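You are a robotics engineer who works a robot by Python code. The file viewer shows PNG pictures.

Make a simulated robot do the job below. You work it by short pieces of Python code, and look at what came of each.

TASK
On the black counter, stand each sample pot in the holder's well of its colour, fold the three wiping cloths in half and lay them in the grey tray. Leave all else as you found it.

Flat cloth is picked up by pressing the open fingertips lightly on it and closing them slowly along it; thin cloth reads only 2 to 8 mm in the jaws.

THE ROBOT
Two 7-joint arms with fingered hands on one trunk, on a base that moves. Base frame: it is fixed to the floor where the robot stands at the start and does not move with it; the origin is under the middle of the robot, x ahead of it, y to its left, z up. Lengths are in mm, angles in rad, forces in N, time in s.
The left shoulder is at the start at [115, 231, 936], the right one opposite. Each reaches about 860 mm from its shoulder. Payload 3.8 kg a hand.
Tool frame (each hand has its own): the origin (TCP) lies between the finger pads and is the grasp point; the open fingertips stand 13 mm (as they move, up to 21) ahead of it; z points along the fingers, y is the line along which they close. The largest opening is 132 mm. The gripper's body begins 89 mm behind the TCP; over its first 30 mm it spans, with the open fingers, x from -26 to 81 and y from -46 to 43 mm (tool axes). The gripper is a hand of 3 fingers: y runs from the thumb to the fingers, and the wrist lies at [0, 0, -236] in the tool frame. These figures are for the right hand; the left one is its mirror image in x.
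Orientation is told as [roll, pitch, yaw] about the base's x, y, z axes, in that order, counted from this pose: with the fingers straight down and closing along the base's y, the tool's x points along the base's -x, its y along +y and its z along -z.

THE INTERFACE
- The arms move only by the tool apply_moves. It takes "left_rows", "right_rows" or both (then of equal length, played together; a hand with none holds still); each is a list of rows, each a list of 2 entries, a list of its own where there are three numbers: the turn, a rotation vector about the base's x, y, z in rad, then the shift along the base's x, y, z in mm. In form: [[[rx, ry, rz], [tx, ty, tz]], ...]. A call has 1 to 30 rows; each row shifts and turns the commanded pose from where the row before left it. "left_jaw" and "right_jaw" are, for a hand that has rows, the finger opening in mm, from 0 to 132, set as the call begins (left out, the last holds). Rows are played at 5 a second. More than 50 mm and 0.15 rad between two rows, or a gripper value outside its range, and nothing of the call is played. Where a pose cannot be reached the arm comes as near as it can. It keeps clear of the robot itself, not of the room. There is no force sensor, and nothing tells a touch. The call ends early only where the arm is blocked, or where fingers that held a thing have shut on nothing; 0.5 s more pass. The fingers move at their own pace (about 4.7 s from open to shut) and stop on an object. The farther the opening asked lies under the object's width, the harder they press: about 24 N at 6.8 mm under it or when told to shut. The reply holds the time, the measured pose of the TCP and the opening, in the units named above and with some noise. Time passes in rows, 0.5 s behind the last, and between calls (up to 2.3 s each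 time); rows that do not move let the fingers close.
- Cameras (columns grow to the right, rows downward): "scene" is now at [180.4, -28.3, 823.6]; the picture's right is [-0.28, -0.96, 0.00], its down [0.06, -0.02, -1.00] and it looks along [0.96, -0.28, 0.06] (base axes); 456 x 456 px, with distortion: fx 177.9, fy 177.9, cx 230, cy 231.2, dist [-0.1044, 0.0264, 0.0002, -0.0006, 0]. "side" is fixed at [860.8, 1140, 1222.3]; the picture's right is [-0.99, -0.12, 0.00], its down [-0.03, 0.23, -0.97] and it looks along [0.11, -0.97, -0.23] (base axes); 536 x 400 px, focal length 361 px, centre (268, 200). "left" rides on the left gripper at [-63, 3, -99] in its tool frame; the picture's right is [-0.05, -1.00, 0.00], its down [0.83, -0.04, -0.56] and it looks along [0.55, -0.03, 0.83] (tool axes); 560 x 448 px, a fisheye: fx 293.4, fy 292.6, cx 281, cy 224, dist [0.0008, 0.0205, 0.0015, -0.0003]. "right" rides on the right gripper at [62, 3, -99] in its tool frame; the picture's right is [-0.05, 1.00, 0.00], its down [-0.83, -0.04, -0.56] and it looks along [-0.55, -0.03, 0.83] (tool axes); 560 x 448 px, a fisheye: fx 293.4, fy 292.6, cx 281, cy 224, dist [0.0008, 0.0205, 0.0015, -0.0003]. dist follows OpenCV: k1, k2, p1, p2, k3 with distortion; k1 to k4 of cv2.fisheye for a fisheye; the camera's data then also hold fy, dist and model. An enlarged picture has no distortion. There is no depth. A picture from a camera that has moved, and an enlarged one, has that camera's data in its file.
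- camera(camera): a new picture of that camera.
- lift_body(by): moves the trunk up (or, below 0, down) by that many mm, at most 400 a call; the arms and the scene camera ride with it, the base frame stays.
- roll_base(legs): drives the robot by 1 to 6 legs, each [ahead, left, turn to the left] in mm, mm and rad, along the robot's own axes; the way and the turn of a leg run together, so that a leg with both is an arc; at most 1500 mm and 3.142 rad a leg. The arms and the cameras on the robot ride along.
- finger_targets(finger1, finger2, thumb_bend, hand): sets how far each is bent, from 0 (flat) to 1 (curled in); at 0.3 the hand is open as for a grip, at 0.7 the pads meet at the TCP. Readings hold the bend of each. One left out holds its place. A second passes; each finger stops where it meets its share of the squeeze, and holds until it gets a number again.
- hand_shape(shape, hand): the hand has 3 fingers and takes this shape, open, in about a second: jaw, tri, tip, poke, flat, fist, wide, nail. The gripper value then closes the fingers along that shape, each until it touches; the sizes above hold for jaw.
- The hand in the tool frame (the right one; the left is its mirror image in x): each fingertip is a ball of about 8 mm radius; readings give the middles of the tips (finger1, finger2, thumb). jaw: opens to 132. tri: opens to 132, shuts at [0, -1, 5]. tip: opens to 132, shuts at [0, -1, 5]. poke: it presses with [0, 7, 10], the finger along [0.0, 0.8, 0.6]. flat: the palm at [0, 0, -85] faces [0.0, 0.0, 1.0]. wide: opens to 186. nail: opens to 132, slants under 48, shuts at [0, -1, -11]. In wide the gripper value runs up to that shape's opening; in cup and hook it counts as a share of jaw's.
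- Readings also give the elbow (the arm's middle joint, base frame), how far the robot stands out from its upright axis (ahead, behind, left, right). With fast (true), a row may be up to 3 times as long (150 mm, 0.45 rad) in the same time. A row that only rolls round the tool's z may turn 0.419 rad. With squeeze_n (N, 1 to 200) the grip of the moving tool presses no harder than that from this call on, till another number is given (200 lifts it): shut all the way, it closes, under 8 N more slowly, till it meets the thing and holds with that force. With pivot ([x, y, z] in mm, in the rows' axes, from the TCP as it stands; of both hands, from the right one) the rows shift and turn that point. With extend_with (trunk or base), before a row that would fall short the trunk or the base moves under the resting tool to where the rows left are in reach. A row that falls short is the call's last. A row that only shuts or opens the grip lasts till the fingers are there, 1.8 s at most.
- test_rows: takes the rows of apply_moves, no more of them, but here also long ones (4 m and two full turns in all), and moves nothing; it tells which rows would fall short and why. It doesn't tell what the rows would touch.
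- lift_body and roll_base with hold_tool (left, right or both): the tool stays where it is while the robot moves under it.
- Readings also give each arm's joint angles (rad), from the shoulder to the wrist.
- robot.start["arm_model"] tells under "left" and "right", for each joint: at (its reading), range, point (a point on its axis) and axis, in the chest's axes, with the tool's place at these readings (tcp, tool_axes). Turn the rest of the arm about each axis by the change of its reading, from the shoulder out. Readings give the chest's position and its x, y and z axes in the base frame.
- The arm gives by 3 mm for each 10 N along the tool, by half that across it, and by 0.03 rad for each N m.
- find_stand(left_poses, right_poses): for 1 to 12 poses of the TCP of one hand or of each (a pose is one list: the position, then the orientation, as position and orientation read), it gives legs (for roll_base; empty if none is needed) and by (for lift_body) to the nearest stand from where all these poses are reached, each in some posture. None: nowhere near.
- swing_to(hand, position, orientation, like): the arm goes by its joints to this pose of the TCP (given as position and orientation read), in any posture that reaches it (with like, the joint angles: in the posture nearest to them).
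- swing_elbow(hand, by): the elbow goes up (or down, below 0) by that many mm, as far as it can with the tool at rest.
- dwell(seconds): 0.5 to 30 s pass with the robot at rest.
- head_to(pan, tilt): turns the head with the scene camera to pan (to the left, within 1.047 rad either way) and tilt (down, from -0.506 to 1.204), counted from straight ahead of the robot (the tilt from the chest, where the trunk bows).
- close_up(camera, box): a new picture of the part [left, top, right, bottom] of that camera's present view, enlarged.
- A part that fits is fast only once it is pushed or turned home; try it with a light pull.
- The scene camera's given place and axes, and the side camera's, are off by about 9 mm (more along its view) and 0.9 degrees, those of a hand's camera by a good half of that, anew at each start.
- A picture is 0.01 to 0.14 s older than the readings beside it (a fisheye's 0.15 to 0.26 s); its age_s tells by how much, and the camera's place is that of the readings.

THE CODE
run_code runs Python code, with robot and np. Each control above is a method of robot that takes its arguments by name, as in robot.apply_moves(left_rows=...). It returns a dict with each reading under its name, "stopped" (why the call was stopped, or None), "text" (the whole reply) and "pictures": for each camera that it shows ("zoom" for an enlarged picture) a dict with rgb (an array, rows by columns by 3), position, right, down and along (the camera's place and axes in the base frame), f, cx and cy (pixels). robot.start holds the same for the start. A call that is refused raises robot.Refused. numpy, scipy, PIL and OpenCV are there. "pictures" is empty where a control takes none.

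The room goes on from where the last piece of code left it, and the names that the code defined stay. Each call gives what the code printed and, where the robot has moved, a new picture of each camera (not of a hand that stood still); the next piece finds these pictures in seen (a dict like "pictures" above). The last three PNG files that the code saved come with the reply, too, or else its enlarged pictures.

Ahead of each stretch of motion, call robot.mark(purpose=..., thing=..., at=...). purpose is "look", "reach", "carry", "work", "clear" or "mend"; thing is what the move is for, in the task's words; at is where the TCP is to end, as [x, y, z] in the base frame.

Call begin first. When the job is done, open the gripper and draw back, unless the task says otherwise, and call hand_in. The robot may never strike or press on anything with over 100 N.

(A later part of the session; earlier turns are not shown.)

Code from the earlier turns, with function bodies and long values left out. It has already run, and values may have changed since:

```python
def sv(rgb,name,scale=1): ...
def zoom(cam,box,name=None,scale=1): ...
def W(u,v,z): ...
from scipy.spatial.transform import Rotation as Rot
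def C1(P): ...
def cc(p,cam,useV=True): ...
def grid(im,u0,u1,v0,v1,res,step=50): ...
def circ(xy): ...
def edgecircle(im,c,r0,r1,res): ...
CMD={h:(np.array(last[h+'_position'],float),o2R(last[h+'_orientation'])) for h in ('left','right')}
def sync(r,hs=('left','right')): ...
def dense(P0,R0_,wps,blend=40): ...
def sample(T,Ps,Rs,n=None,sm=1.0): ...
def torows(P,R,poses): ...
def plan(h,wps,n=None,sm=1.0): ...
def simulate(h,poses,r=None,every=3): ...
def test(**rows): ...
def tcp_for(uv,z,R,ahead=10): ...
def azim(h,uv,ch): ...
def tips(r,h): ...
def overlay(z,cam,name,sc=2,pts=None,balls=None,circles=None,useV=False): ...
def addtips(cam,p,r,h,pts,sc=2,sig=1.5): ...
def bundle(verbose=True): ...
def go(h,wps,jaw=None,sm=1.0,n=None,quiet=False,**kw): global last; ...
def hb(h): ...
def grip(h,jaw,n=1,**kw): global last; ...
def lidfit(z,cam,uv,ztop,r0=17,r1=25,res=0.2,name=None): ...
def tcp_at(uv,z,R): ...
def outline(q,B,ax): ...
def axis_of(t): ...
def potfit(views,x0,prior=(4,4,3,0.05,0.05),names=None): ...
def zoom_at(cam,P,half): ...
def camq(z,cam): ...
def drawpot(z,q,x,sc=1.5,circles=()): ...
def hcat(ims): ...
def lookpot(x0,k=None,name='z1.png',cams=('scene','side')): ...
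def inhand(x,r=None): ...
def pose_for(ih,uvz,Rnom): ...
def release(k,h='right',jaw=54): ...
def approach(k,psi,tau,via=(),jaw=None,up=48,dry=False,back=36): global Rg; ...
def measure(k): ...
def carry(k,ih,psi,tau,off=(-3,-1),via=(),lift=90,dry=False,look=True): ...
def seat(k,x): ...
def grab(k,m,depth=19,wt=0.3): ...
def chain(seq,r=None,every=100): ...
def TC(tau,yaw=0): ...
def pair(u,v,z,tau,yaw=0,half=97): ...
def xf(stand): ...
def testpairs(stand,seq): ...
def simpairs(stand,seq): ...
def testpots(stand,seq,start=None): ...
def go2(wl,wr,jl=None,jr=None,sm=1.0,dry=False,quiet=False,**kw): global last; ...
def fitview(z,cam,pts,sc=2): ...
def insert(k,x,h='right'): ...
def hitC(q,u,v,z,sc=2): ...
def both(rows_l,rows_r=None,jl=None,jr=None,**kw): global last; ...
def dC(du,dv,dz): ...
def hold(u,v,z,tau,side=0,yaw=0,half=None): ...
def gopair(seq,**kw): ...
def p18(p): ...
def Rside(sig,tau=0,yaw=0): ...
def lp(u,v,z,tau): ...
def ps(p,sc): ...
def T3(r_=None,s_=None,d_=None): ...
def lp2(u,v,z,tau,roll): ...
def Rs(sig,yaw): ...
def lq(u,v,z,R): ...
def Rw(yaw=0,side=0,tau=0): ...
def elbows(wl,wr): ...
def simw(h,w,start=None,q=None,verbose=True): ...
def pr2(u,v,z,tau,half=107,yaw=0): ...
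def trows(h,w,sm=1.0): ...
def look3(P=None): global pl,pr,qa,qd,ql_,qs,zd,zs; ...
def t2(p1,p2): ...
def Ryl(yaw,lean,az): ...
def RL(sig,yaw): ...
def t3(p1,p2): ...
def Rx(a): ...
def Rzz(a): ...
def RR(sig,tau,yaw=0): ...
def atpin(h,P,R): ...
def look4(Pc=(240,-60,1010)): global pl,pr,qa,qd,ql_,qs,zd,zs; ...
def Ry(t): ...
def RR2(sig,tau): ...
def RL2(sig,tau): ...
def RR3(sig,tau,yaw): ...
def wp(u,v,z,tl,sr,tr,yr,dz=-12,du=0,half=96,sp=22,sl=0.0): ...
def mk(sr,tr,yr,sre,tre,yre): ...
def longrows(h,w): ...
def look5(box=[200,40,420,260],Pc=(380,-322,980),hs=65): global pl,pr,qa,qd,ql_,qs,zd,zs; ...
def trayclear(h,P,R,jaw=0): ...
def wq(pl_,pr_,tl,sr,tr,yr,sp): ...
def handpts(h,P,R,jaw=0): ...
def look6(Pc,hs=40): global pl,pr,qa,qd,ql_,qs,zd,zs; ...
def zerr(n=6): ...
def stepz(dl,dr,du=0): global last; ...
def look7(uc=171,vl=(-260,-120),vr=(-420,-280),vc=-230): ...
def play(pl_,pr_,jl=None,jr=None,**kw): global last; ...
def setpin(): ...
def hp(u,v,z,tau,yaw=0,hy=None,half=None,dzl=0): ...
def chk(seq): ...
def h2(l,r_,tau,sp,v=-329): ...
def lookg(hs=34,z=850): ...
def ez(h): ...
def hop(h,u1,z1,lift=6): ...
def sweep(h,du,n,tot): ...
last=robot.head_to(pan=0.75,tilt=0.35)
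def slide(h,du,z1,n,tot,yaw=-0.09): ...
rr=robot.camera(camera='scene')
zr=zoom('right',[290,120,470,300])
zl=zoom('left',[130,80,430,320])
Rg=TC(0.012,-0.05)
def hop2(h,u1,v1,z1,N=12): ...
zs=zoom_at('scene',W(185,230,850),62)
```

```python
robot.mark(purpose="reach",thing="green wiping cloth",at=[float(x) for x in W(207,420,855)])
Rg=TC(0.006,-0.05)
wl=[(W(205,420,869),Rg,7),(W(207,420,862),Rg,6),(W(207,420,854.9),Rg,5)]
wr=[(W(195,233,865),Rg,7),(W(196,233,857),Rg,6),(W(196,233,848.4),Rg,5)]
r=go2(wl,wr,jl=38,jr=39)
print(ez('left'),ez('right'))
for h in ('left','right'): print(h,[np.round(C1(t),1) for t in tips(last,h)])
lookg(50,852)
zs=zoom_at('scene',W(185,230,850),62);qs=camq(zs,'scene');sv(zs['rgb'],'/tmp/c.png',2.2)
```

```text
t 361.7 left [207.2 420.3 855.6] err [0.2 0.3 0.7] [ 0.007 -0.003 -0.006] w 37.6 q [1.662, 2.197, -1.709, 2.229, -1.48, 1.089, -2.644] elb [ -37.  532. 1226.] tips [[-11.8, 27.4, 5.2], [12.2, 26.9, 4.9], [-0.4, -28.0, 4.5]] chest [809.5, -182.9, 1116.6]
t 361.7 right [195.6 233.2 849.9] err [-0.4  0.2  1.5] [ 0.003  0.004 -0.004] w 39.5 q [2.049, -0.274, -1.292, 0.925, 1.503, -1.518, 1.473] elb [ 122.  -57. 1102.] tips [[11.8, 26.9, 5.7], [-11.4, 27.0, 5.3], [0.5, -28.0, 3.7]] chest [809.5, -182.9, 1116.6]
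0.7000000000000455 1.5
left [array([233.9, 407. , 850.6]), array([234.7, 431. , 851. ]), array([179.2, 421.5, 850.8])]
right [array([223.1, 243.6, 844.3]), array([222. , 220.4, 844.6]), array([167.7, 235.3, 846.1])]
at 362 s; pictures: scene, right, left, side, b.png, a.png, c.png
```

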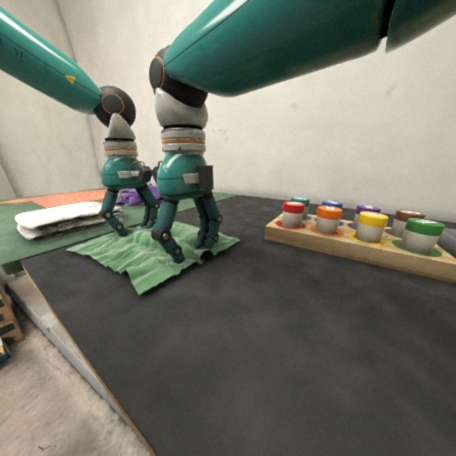

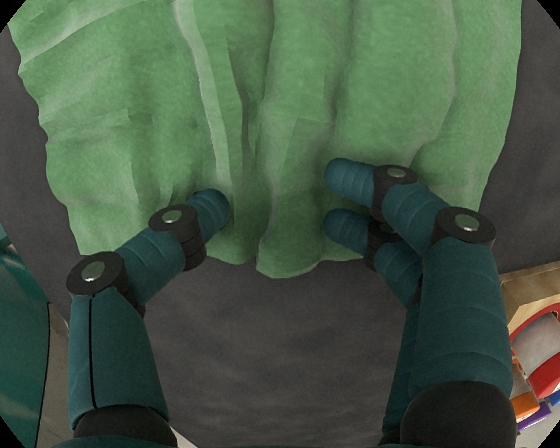

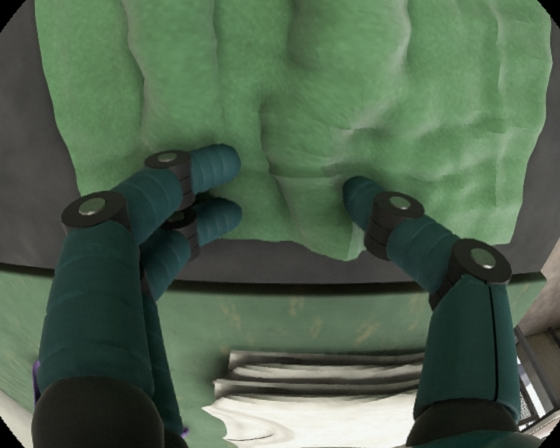

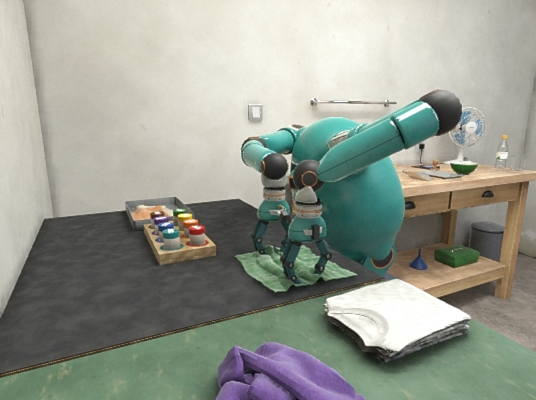

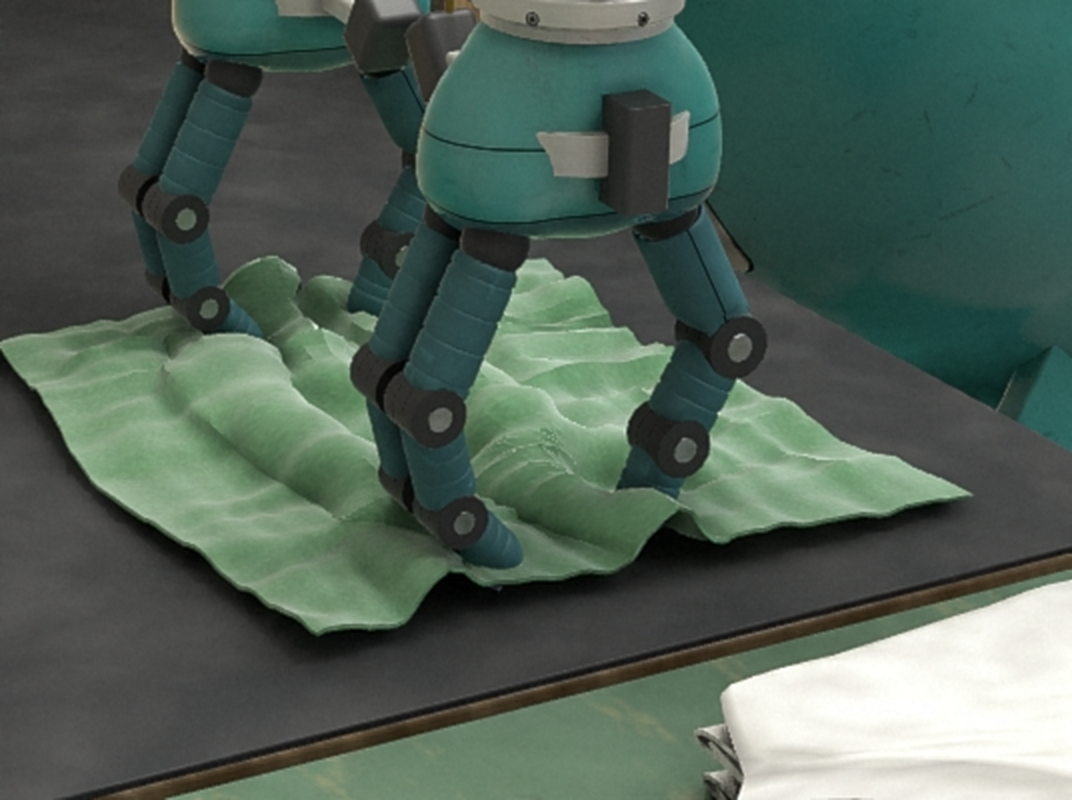

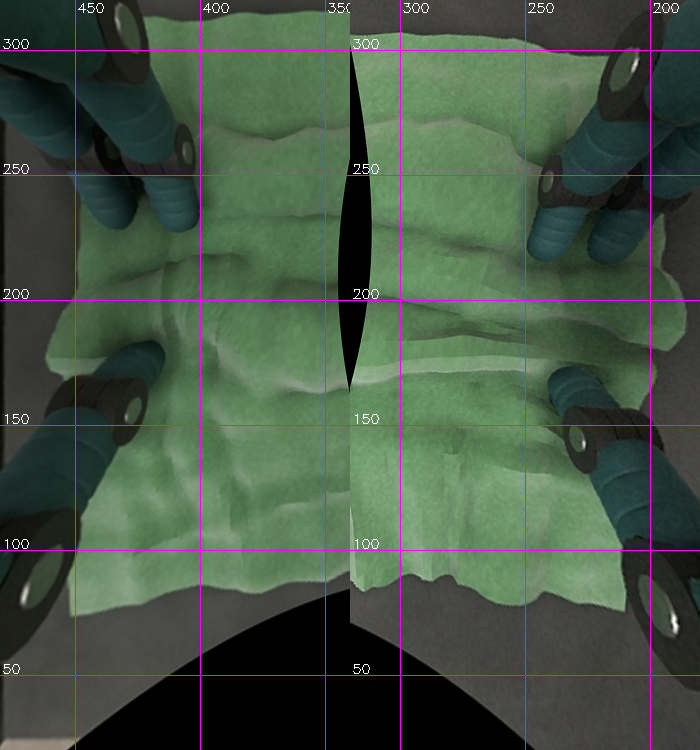

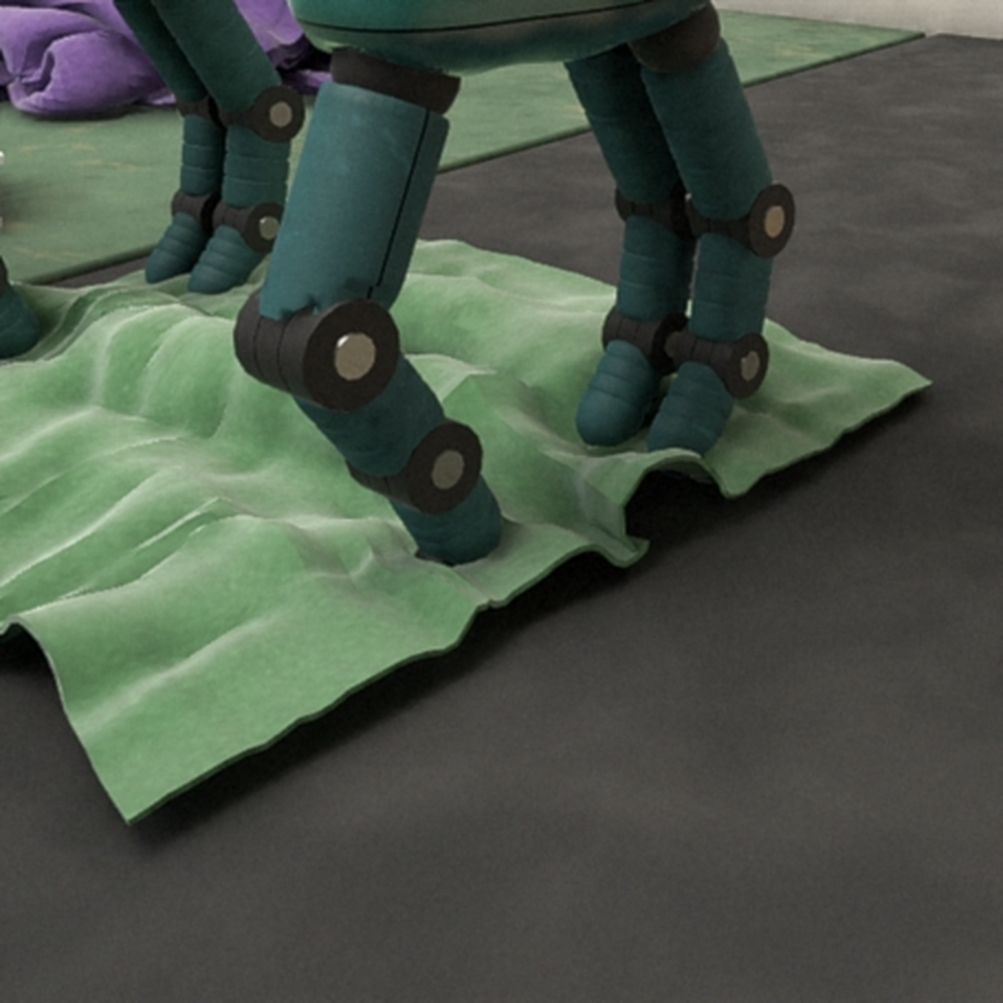

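```python
robot.mark(purpose="reach",thing="green wiping cloth",at=[float(x) for x in W(212,420,855)])
def sweep(h,du,n,tot,dz=0):
    p=C1(CMD[h][0]);return [(W(p[0]+du*min(1,i/n),p[1],p[2]+dz*min(1,i/2)),CMD[h][1]) for i in range(1,tot+1)]
play(sweep('left',5,7,11),sweep('right',10,7,11,-0.3),jl=0,jr=0,squeeze_n=7.5)
print(last['stopped'],ez('left'),ez('right'))
for h in ('left','right'): print(h,[np.round(C1(t),1) for t in tips(last,h)])
lookg(42,852)
zs=zoom_at('scene',W(200,230,850),50);qs=camq(zs,'scene');sv(zs['rgb'],'/tmp/c.png',2.2)
```

```text
t 364.4 left [212.2 420.2 856.2] err [0.2 0.2 1.3] [ 0.002 -0.001  0.001] w 0.0 q [1.662, 2.183, -1.7, 2.21, -1.466, 1.094, -2.646] elb [ -33.  532. 1225.] tips [[-12.3, 2.3, 4.4], [12.3, 8.1, 4.9], [-0.1, -1.6, 2.4]] chest [809.6, -182.9, 1116.5]
t 364.4 right [205.5 232.7 848.9] err [-0.5 -0.3  0.8] [0.004 0.002 0.   ] w 12.5 q [2.051, -0.286, -1.288, 0.874, 1.501, -1.517, 1.431] elb [ 120.  -54. 1102.] tips [[12.2, -3.8, 2.6], [-12.2, 0.1, 3.4], [-0.1, -24.1, 3.4]] chest [809.6, -182.9, 1116.5]
None 1.3000000000000682 0.7999999999999545
left [array([213.9, 407.8, 851.8]), array([220.9, 432.1, 851.4]), array([210.6, 420.2, 853.8])]
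right [array([202.3, 245.1, 846.3]), array([205. , 220.6, 845.5]), array([181.4, 233.8, 845.4])]
at 365 s; pictures: scene, right, left, side, b.png, a.png, c.png
```

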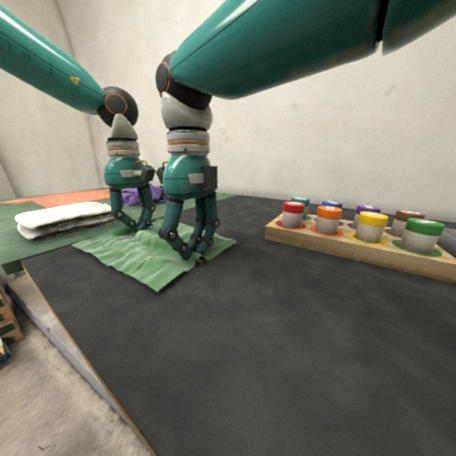

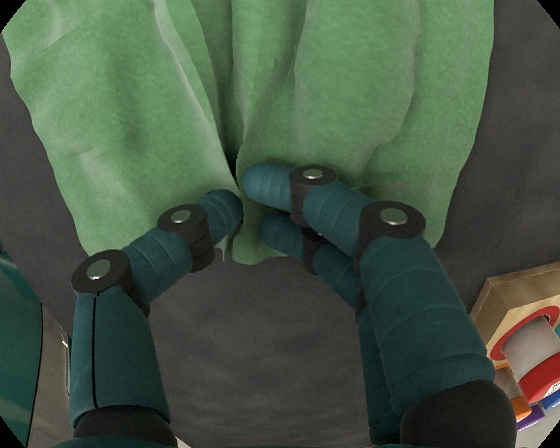

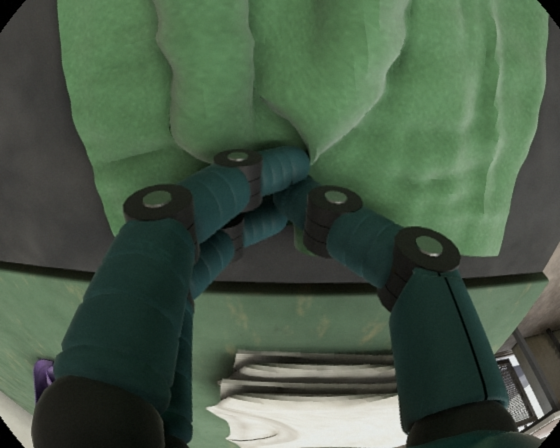

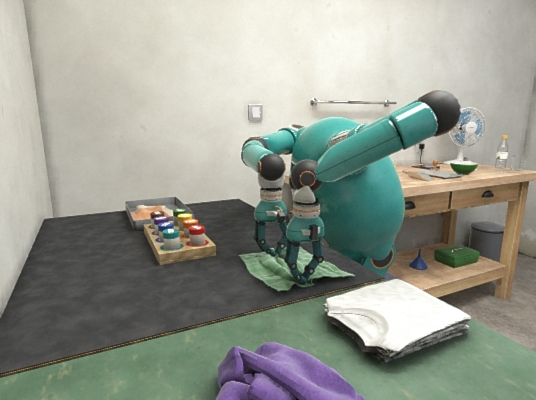

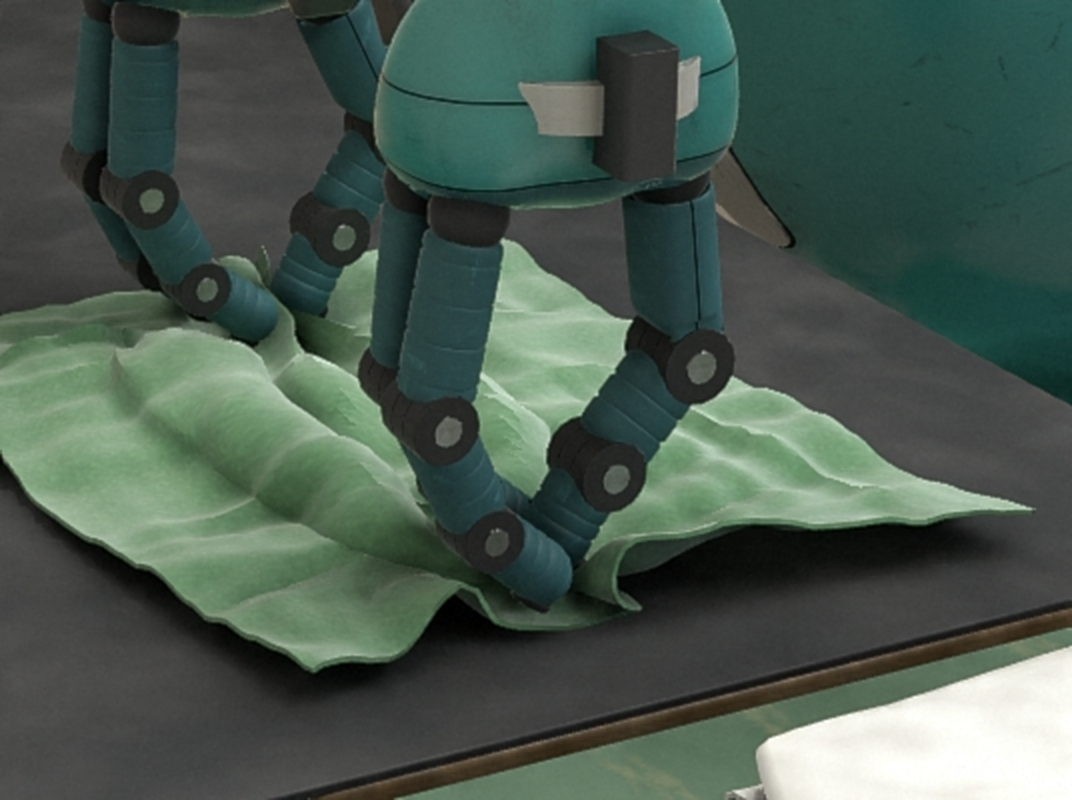

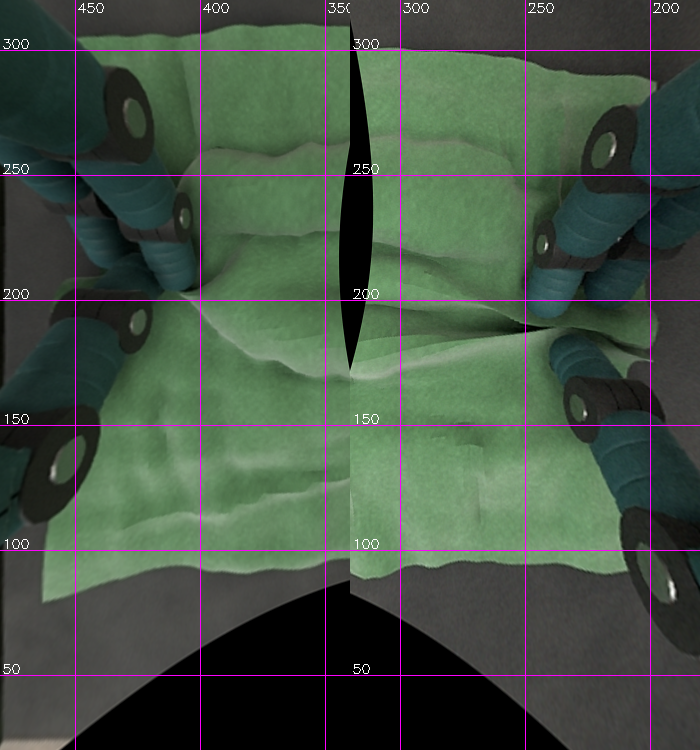

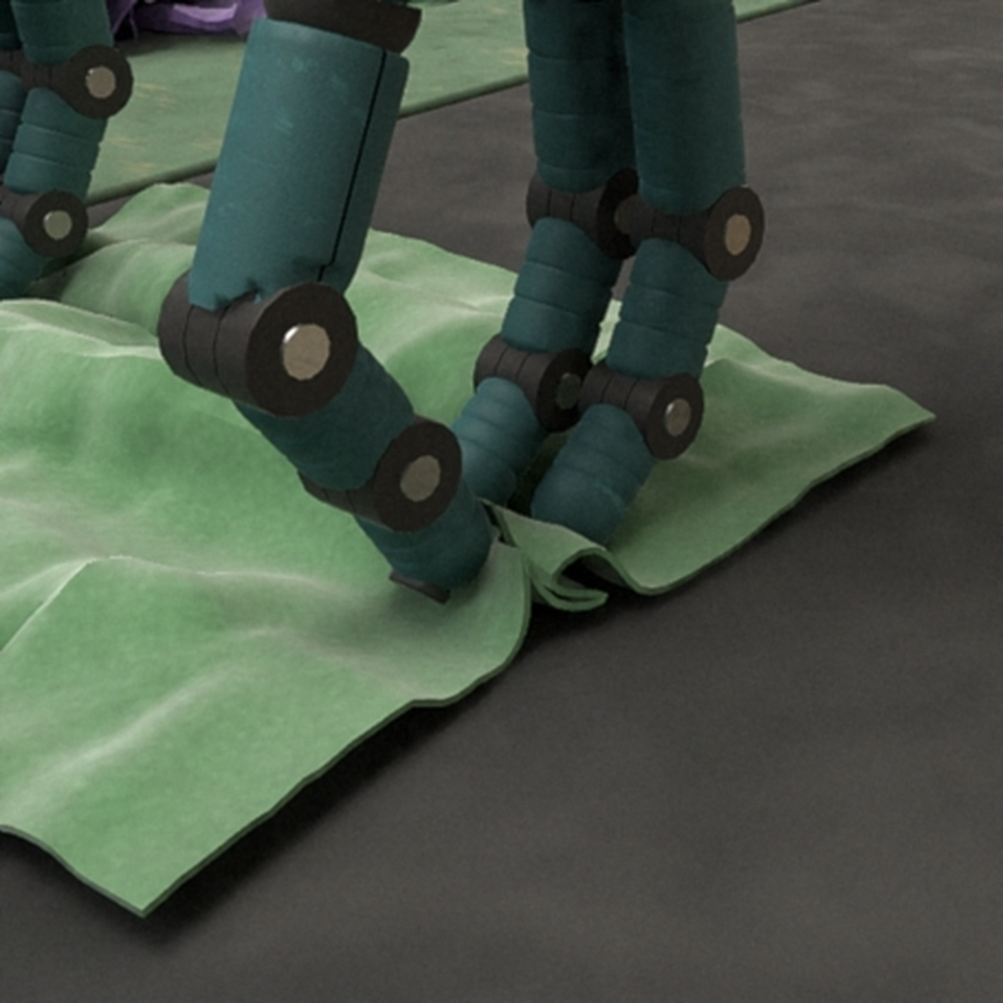

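```python
zl=zoom('left',[210,80,400,270]);zr=zoom('right',[160,110,340,290])
sv(zl['rgb'],'/tmp/a.png',1.6);sv(zr['rgb'],'/tmp/b.png',1.6)
zz=zoom_at('side',W(205,425,850),20);sv(zz['rgb'],'/tmp/c.png',2)
```

```text
at 365 s; pictures: a.png, b.png, c.png
```

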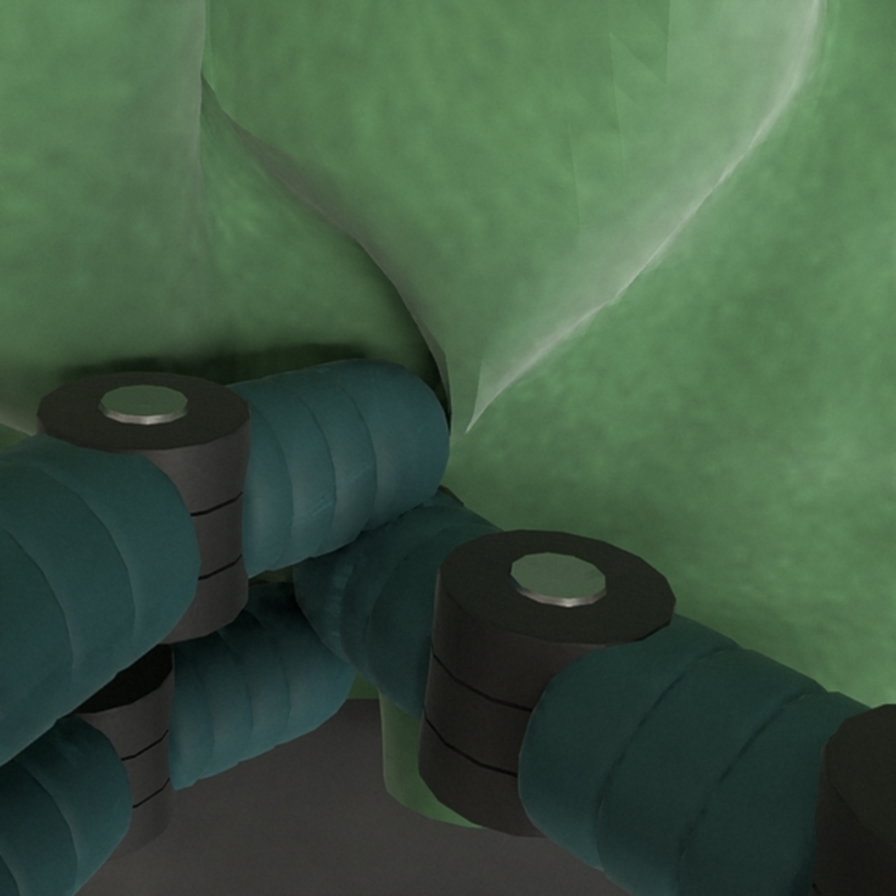

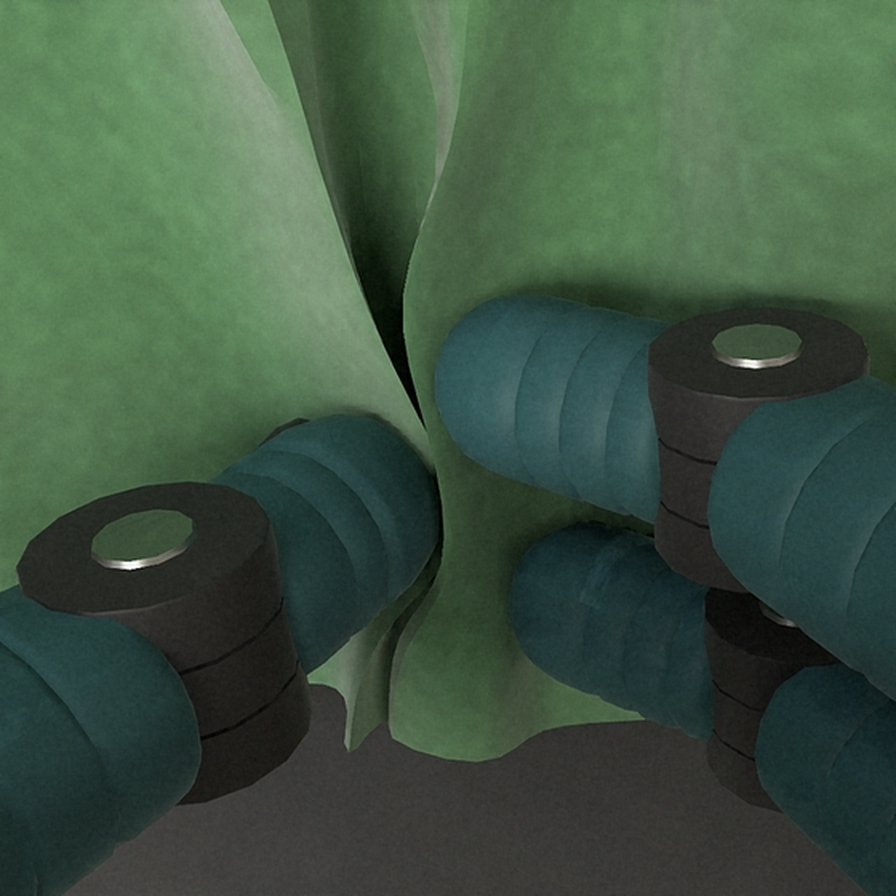

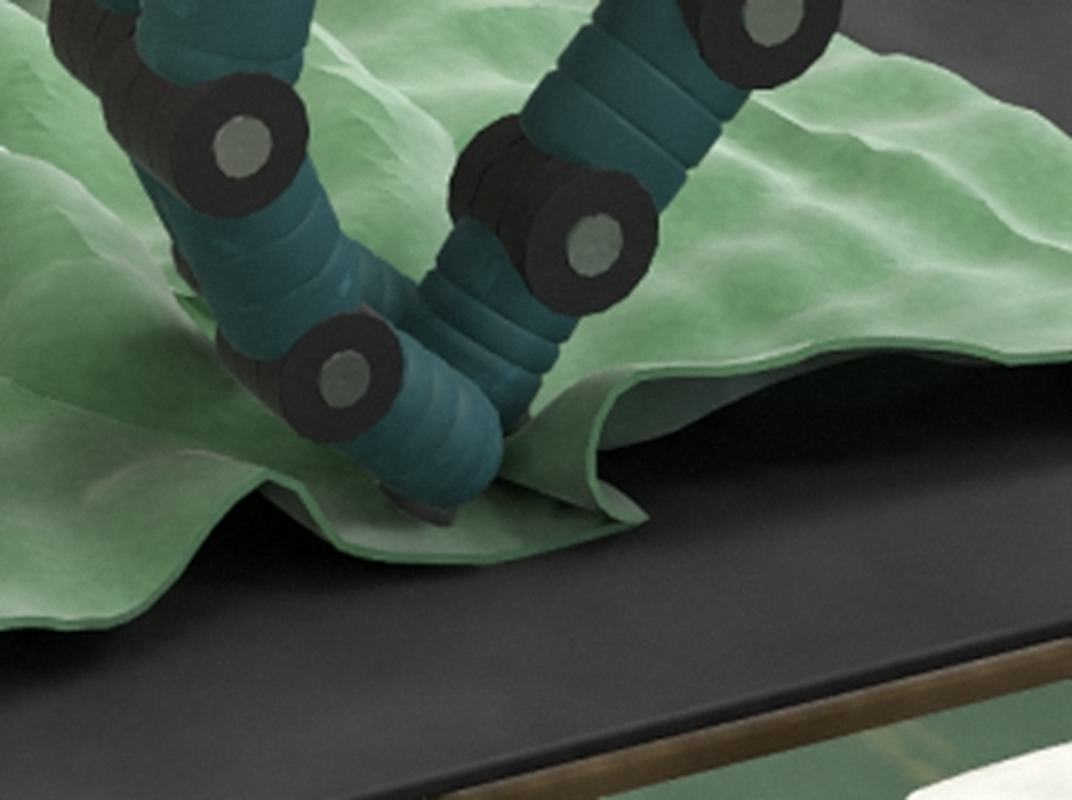

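```python
robot.mark(purpose="mend",thing="green wiping cloth",at=[float(x) for x in W(201,412,874)])
def line(h,pts):
    return [(W(*p),CMD[h][1]) for p in pts]
play(line('left',[(212,420,861),(210,419,868),(206,416,873),(203,413,875),(201,412,875),(201,412,875)]),
     line('right',[(204,233,854),(200,233,861),(196,233,865),(194,233,866),(194,233,866),(194,233,866)]),jl=38,jr=34,squeeze_n=25)
for h in ('left','right'): print(h,[np.round(C1(t),1) for t in tips(last,h)])
lookg(42,852)
zs=zoom_at('scene',W(195,250,850),55);qs=camq(zs,'scene');sv(zs['rgb'],'/tmp/c.png',2.2)
```

```text
t 366.1 left [200.8 412.  875.5] err [-0.2  0.   0.5] [0.002 0.001 0.003] w 38.8 q [1.674, 2.234, -1.649, 2.269, -1.442, 1.148, -2.63] elb [ -49.  531. 1229.] tips [[-12.0, 27.3, 5.1], [12.7, 27.4, 4.7], [0.8, -27.7, 3.7]] chest [809.5, -182.7, 1116.5]
t 366.1 right [194.6 232.7 866.3] err [ 0.6 -0.3  0.3] [ 0.003 -0.001  0.   ] w 33.8 q [2.073, -0.26, -1.264, 0.948, 1.506, -1.546, 1.487] elb [ 123.  -58. 1111.] tips [[12.3, 24.4, 4.8], [-11.3, 24.4, 4.9], [-0.2, -25.5, 3.6]] chest [809.5, -182.7, 1116.5]
left [array([227.5, 398.8, 870.5]), array([228.8, 423.4, 871. ]), array([173.2, 414.1, 871.7])]
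right [array([219.6, 243.8, 861.7]), array([218.4, 220.2, 861.5]), array([169.1, 233.8, 862.5])]
at 366 s; pictures: scene, right, left, side, b.png, a.png, c.png
```

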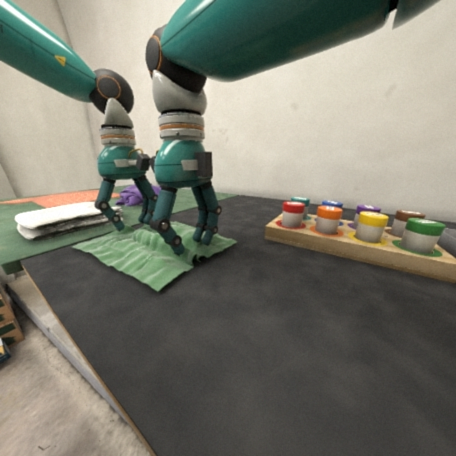

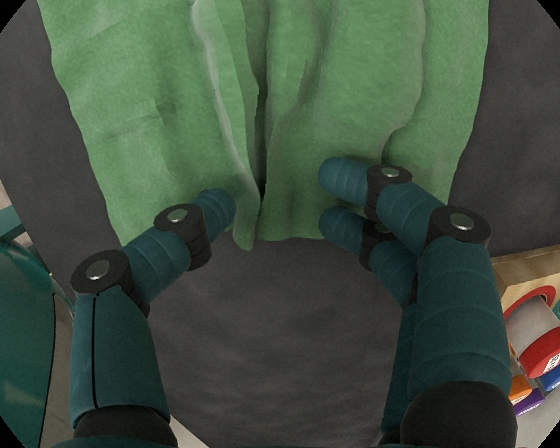

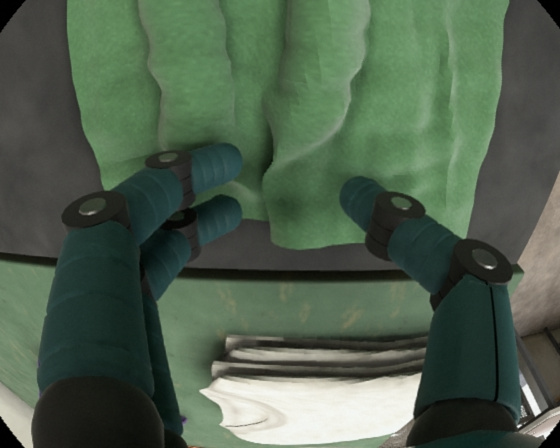

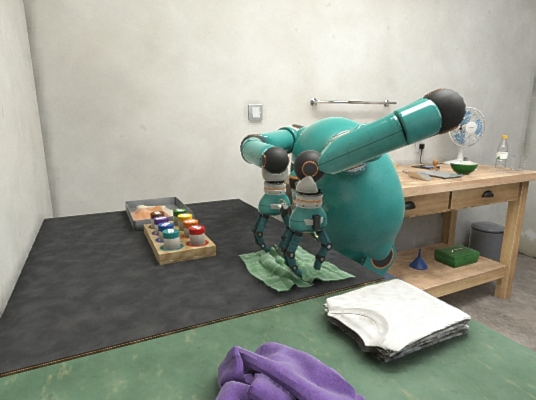

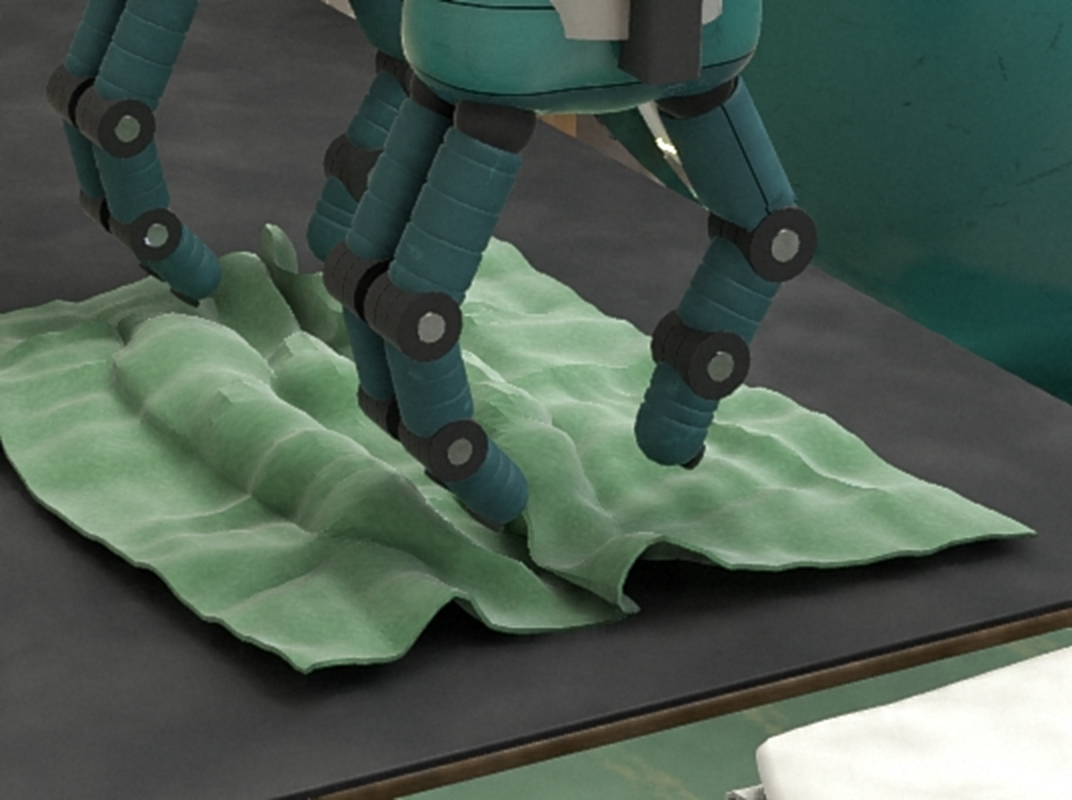

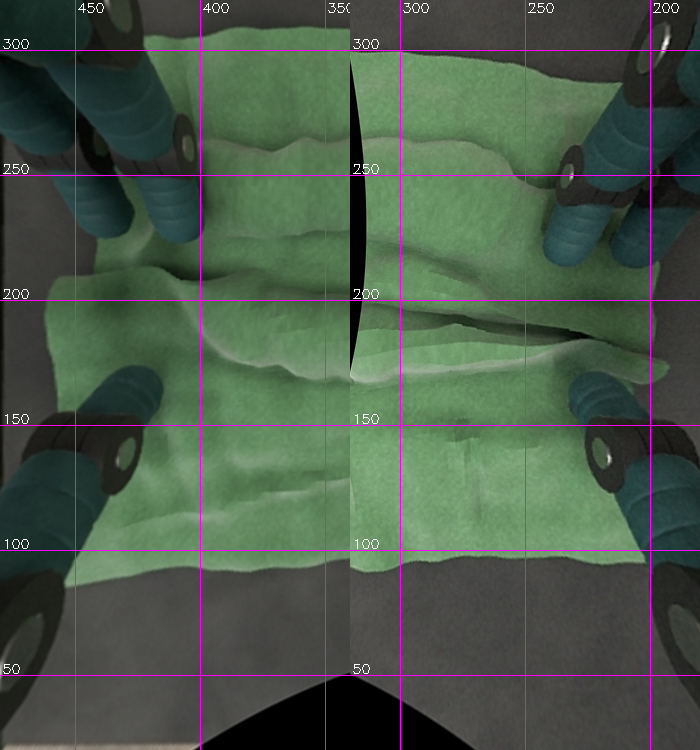

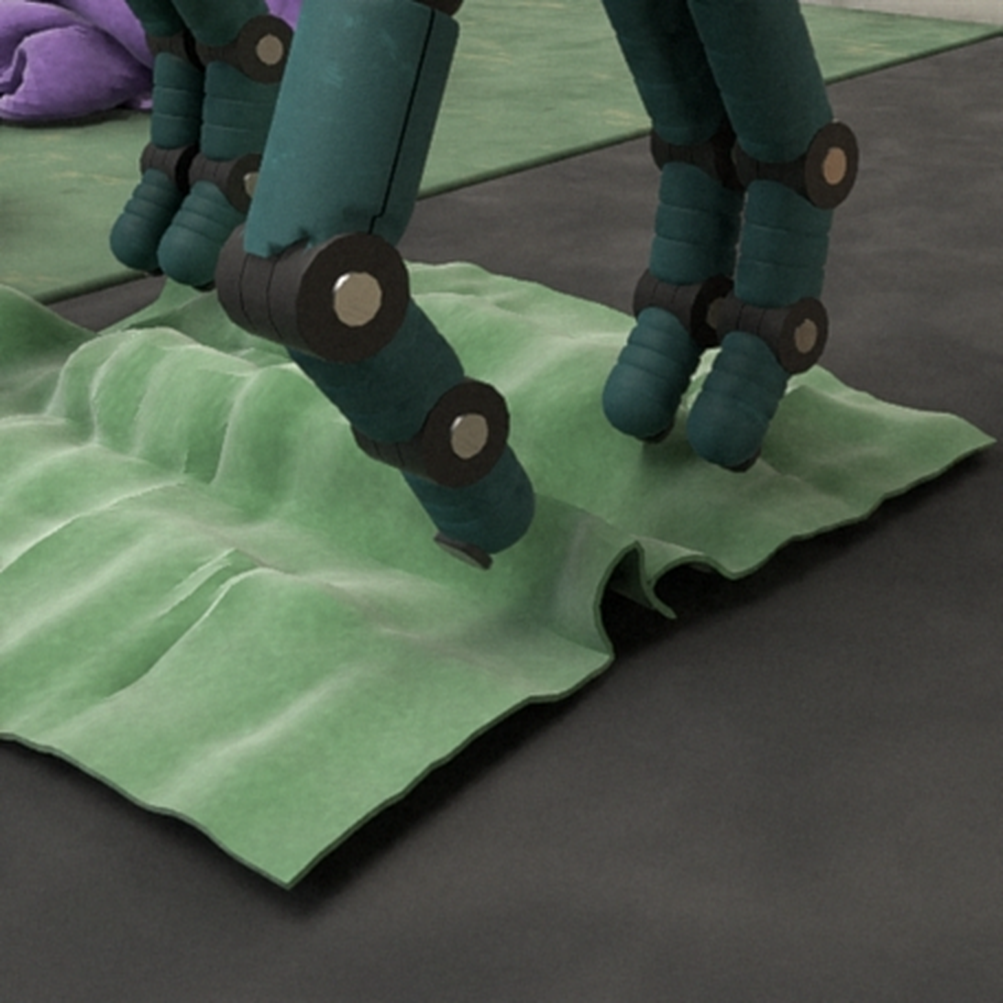

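```python
robot.mark(purpose="reach",thing="green wiping cloth",at=[float(x) for x in W(197,404,856)])
Rg=TC(0.012,-0.08)
wl=[(W(197.5,405,868),Rg,7),(W(197,404,855.5),Rg,6)]
wr=[(W(192,230,860),Rg,7),(W(191.5,230,849.2),Rg,6)]
r=go2(wl,wr,jl=30,jr=30)
print(ez('left'),ez('right'))
for h in ('left','right'): print(h,[np.round(C1(t),1) for t in tips(last,h)])
lookg(42,852)
zs=zoom_at('scene',W(195,250,850),55);qs=camq(zs,'scene');sv(zs['rgb'],'/tmp/c.png',2.2)
```

```text
t 367.6 left [196.7 404.  856. ] err [-0.3  0.   0.5] [0.002 0.005 0.005] w 29.6 q [1.639, 2.204, -1.681, 2.293, -1.497, 1.084, -2.604] elb [ -39.  531. 1228.] tips [[-11.9, 23.6, 4.6], [11.8, 23.2, 5.7], [0.2, -24.3, 4.2]] chest [809.5, -182.8, 1116.6]
t 367.6 right [190.9 230.2 850.3] err [-0.6  0.2  1.1] [0.003 0.005 0.005] w 29.6 q [2.037, -0.258, -1.286, 0.974, 1.485, -1.527, 1.527] elb [ 125.  -62. 1101.] tips [[11.7, 23.2, 4.9], [-12.4, 22.4, 4.9], [0.4, -24.1, 3.7]] chest [809.5, -182.8, 1116.6]
0.5 1.099999999999909
left [array([219.4, 390.4, 851.5]), array([220.8, 414.1, 850.5]), array([172.5, 406.1, 851.6])]
right [array([214.9, 240.1, 845.6]), array([212.3, 216.1, 845.5]), array([166.9, 232.4, 846.4])]
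at 368 s; pictures: scene, right, left, side, b.png, a.png, c.png
```

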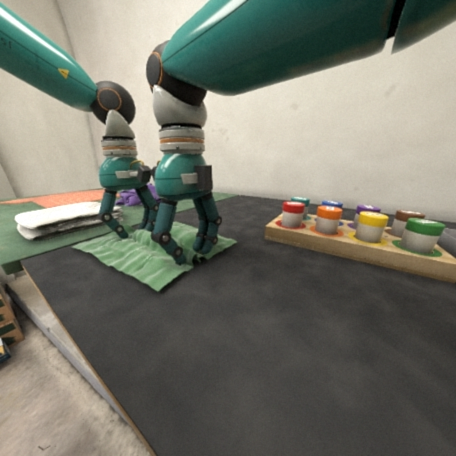

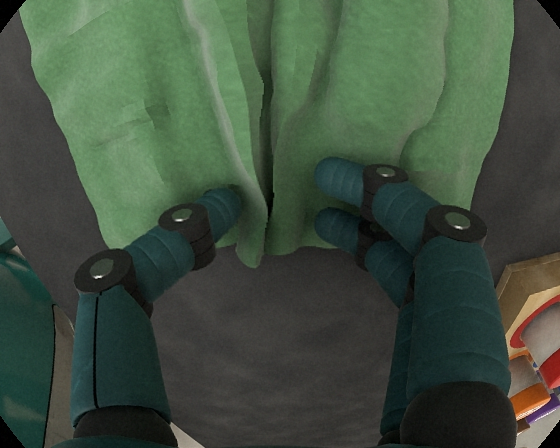

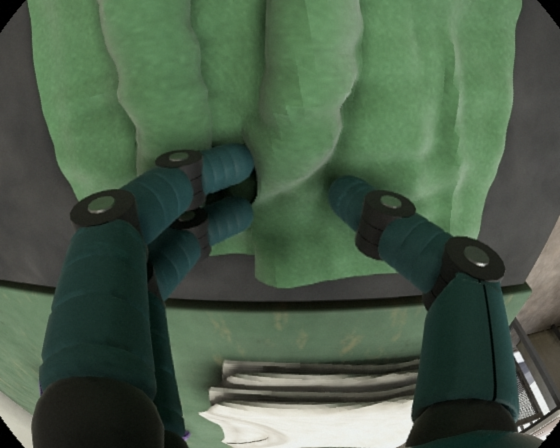

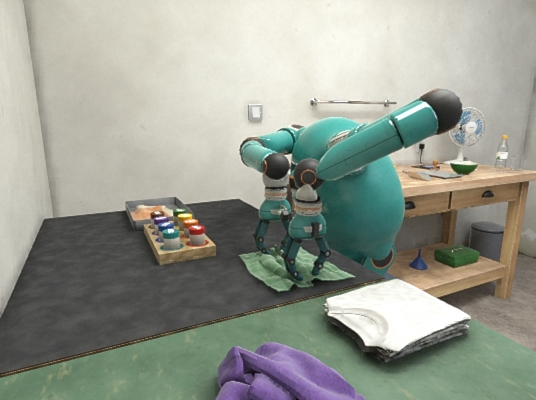

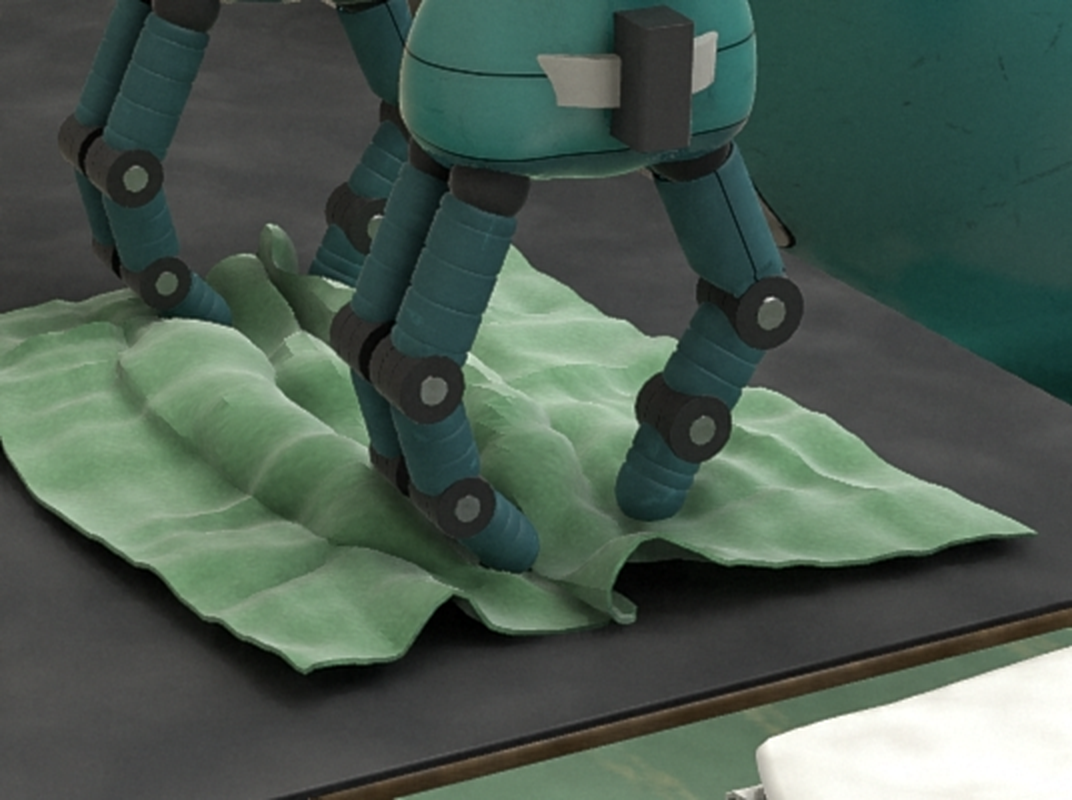

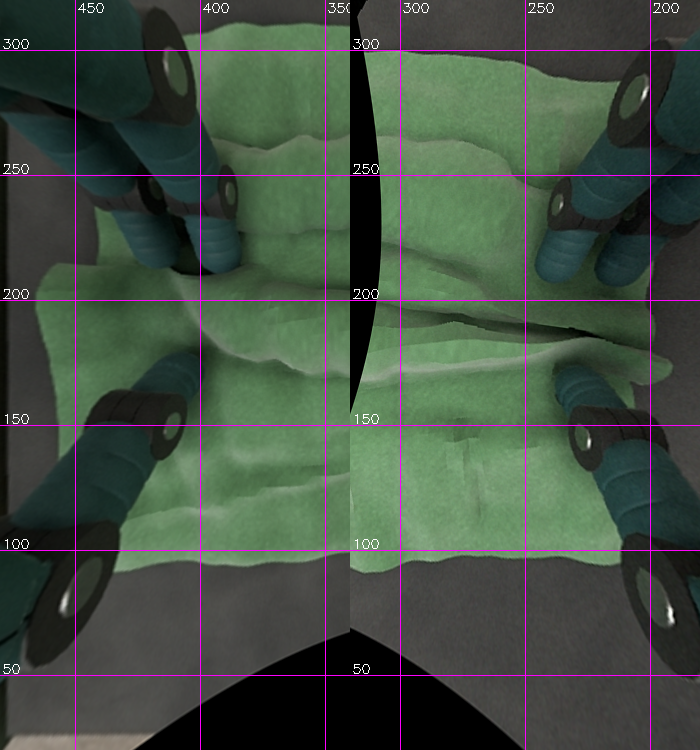

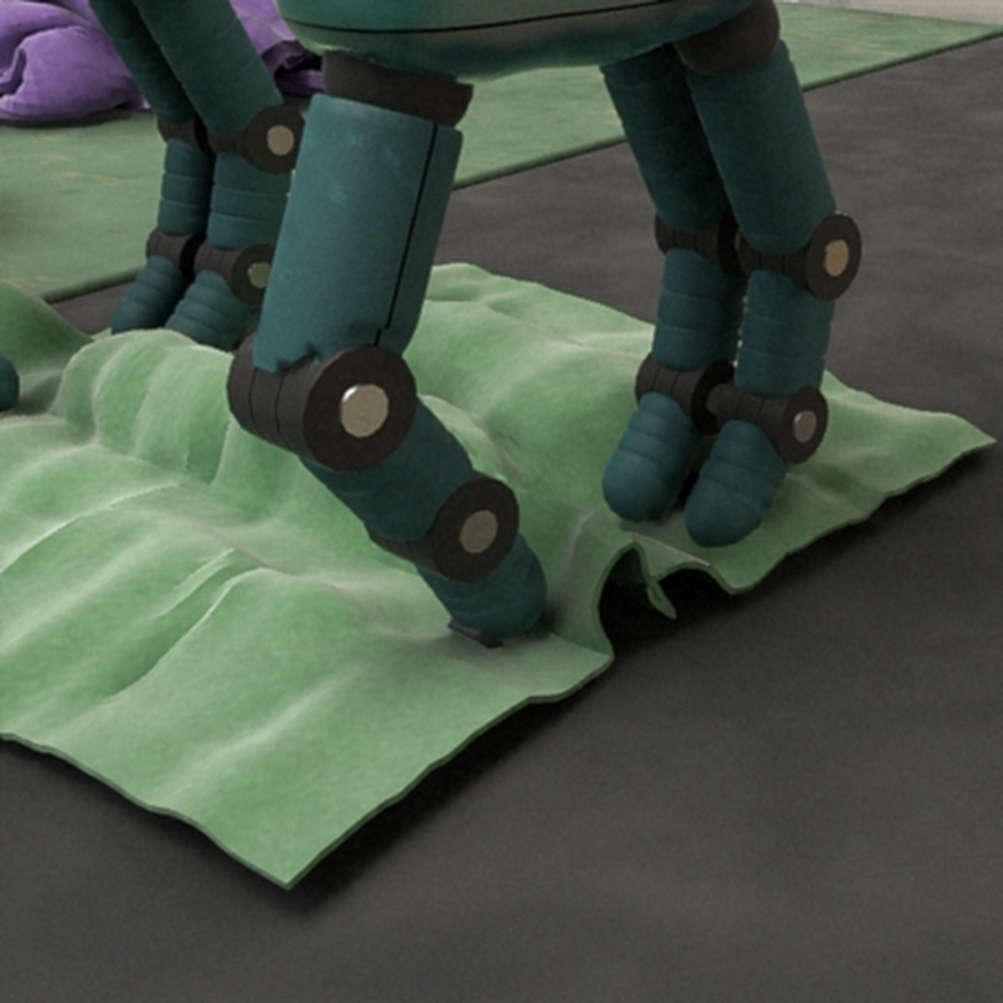

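```python
robot.mark(purpose="reach",thing="green wiping cloth",at=[float(x) for x in W(194,402,856)])
def sweep(h,du,n,tot,dz=0,dv=0):
    p=C1(CMD[h][0]);return [(W(p[0]+du*min(1,i/n),p[1]+dv*min(1,i/n),p[2]+dz*min(1,i/2)),CMD[h][1]) for i in range(1,tot+1)]
play(sweep('left',-3,5,9,0.3,-2),sweep('right',-2,5,9,0,-1),jl=0,jr=0,squeeze_n=7.5)
print(last['stopped'],ez('left'),ez('right'))
for h in ('left','right'): print(h,[np.round(C1(t),1) for t in tips(last,h)])
lookg(42,852)
zs=zoom_at('scene',W(195,250,850),55);qs=camq(zs,'scene');sv(zs['rgb'],'/tmp/c.png',2.2)
```

```text
t 371.1 left [194.4 402.8 856.5] err [0.4 0.8 0.7] [0.004 0.003 0.003] w 0.0 q [1.637, 2.21, -1.679, 2.306, -1.503, 1.082, -2.597] elb [ -40.  531. 1229.] tips [[-12.4, 7.9, 7.1], [12.1, 7.1, 7.0], [0.5, -8.3, 6.2]] chest [809.6, -182.6, 1116.5]
t 371.1 right [189.8 229.1 849.8] err [0.3 0.1 0.6] [ 0.002 -0.002 -0.002] w 3.8 q [2.037, -0.253, -1.29, 0.991, 1.48, -1.527, 1.548] elb [ 126.  -64. 1101.] tips [[12.5, 0.4, 3.8], [-11.4, 1.0, 3.7], [0.0, -15.1, 2.9]] chest [809.6, -182.6, 1116.5]
None 0.7000000000000455 0.599999999999909
left [array([201.3, 389.9, 849.4]), array([202.4, 414.4, 849.6]), array([186.2, 404. , 850.2])]
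right [array([191.3, 241.5, 846. ]), array([189.9, 217.6, 846.1]), array([174.8, 230.3, 846.7])]
at 371 s; pictures: scene, right, left, side, b.png, a.png, c.png
```

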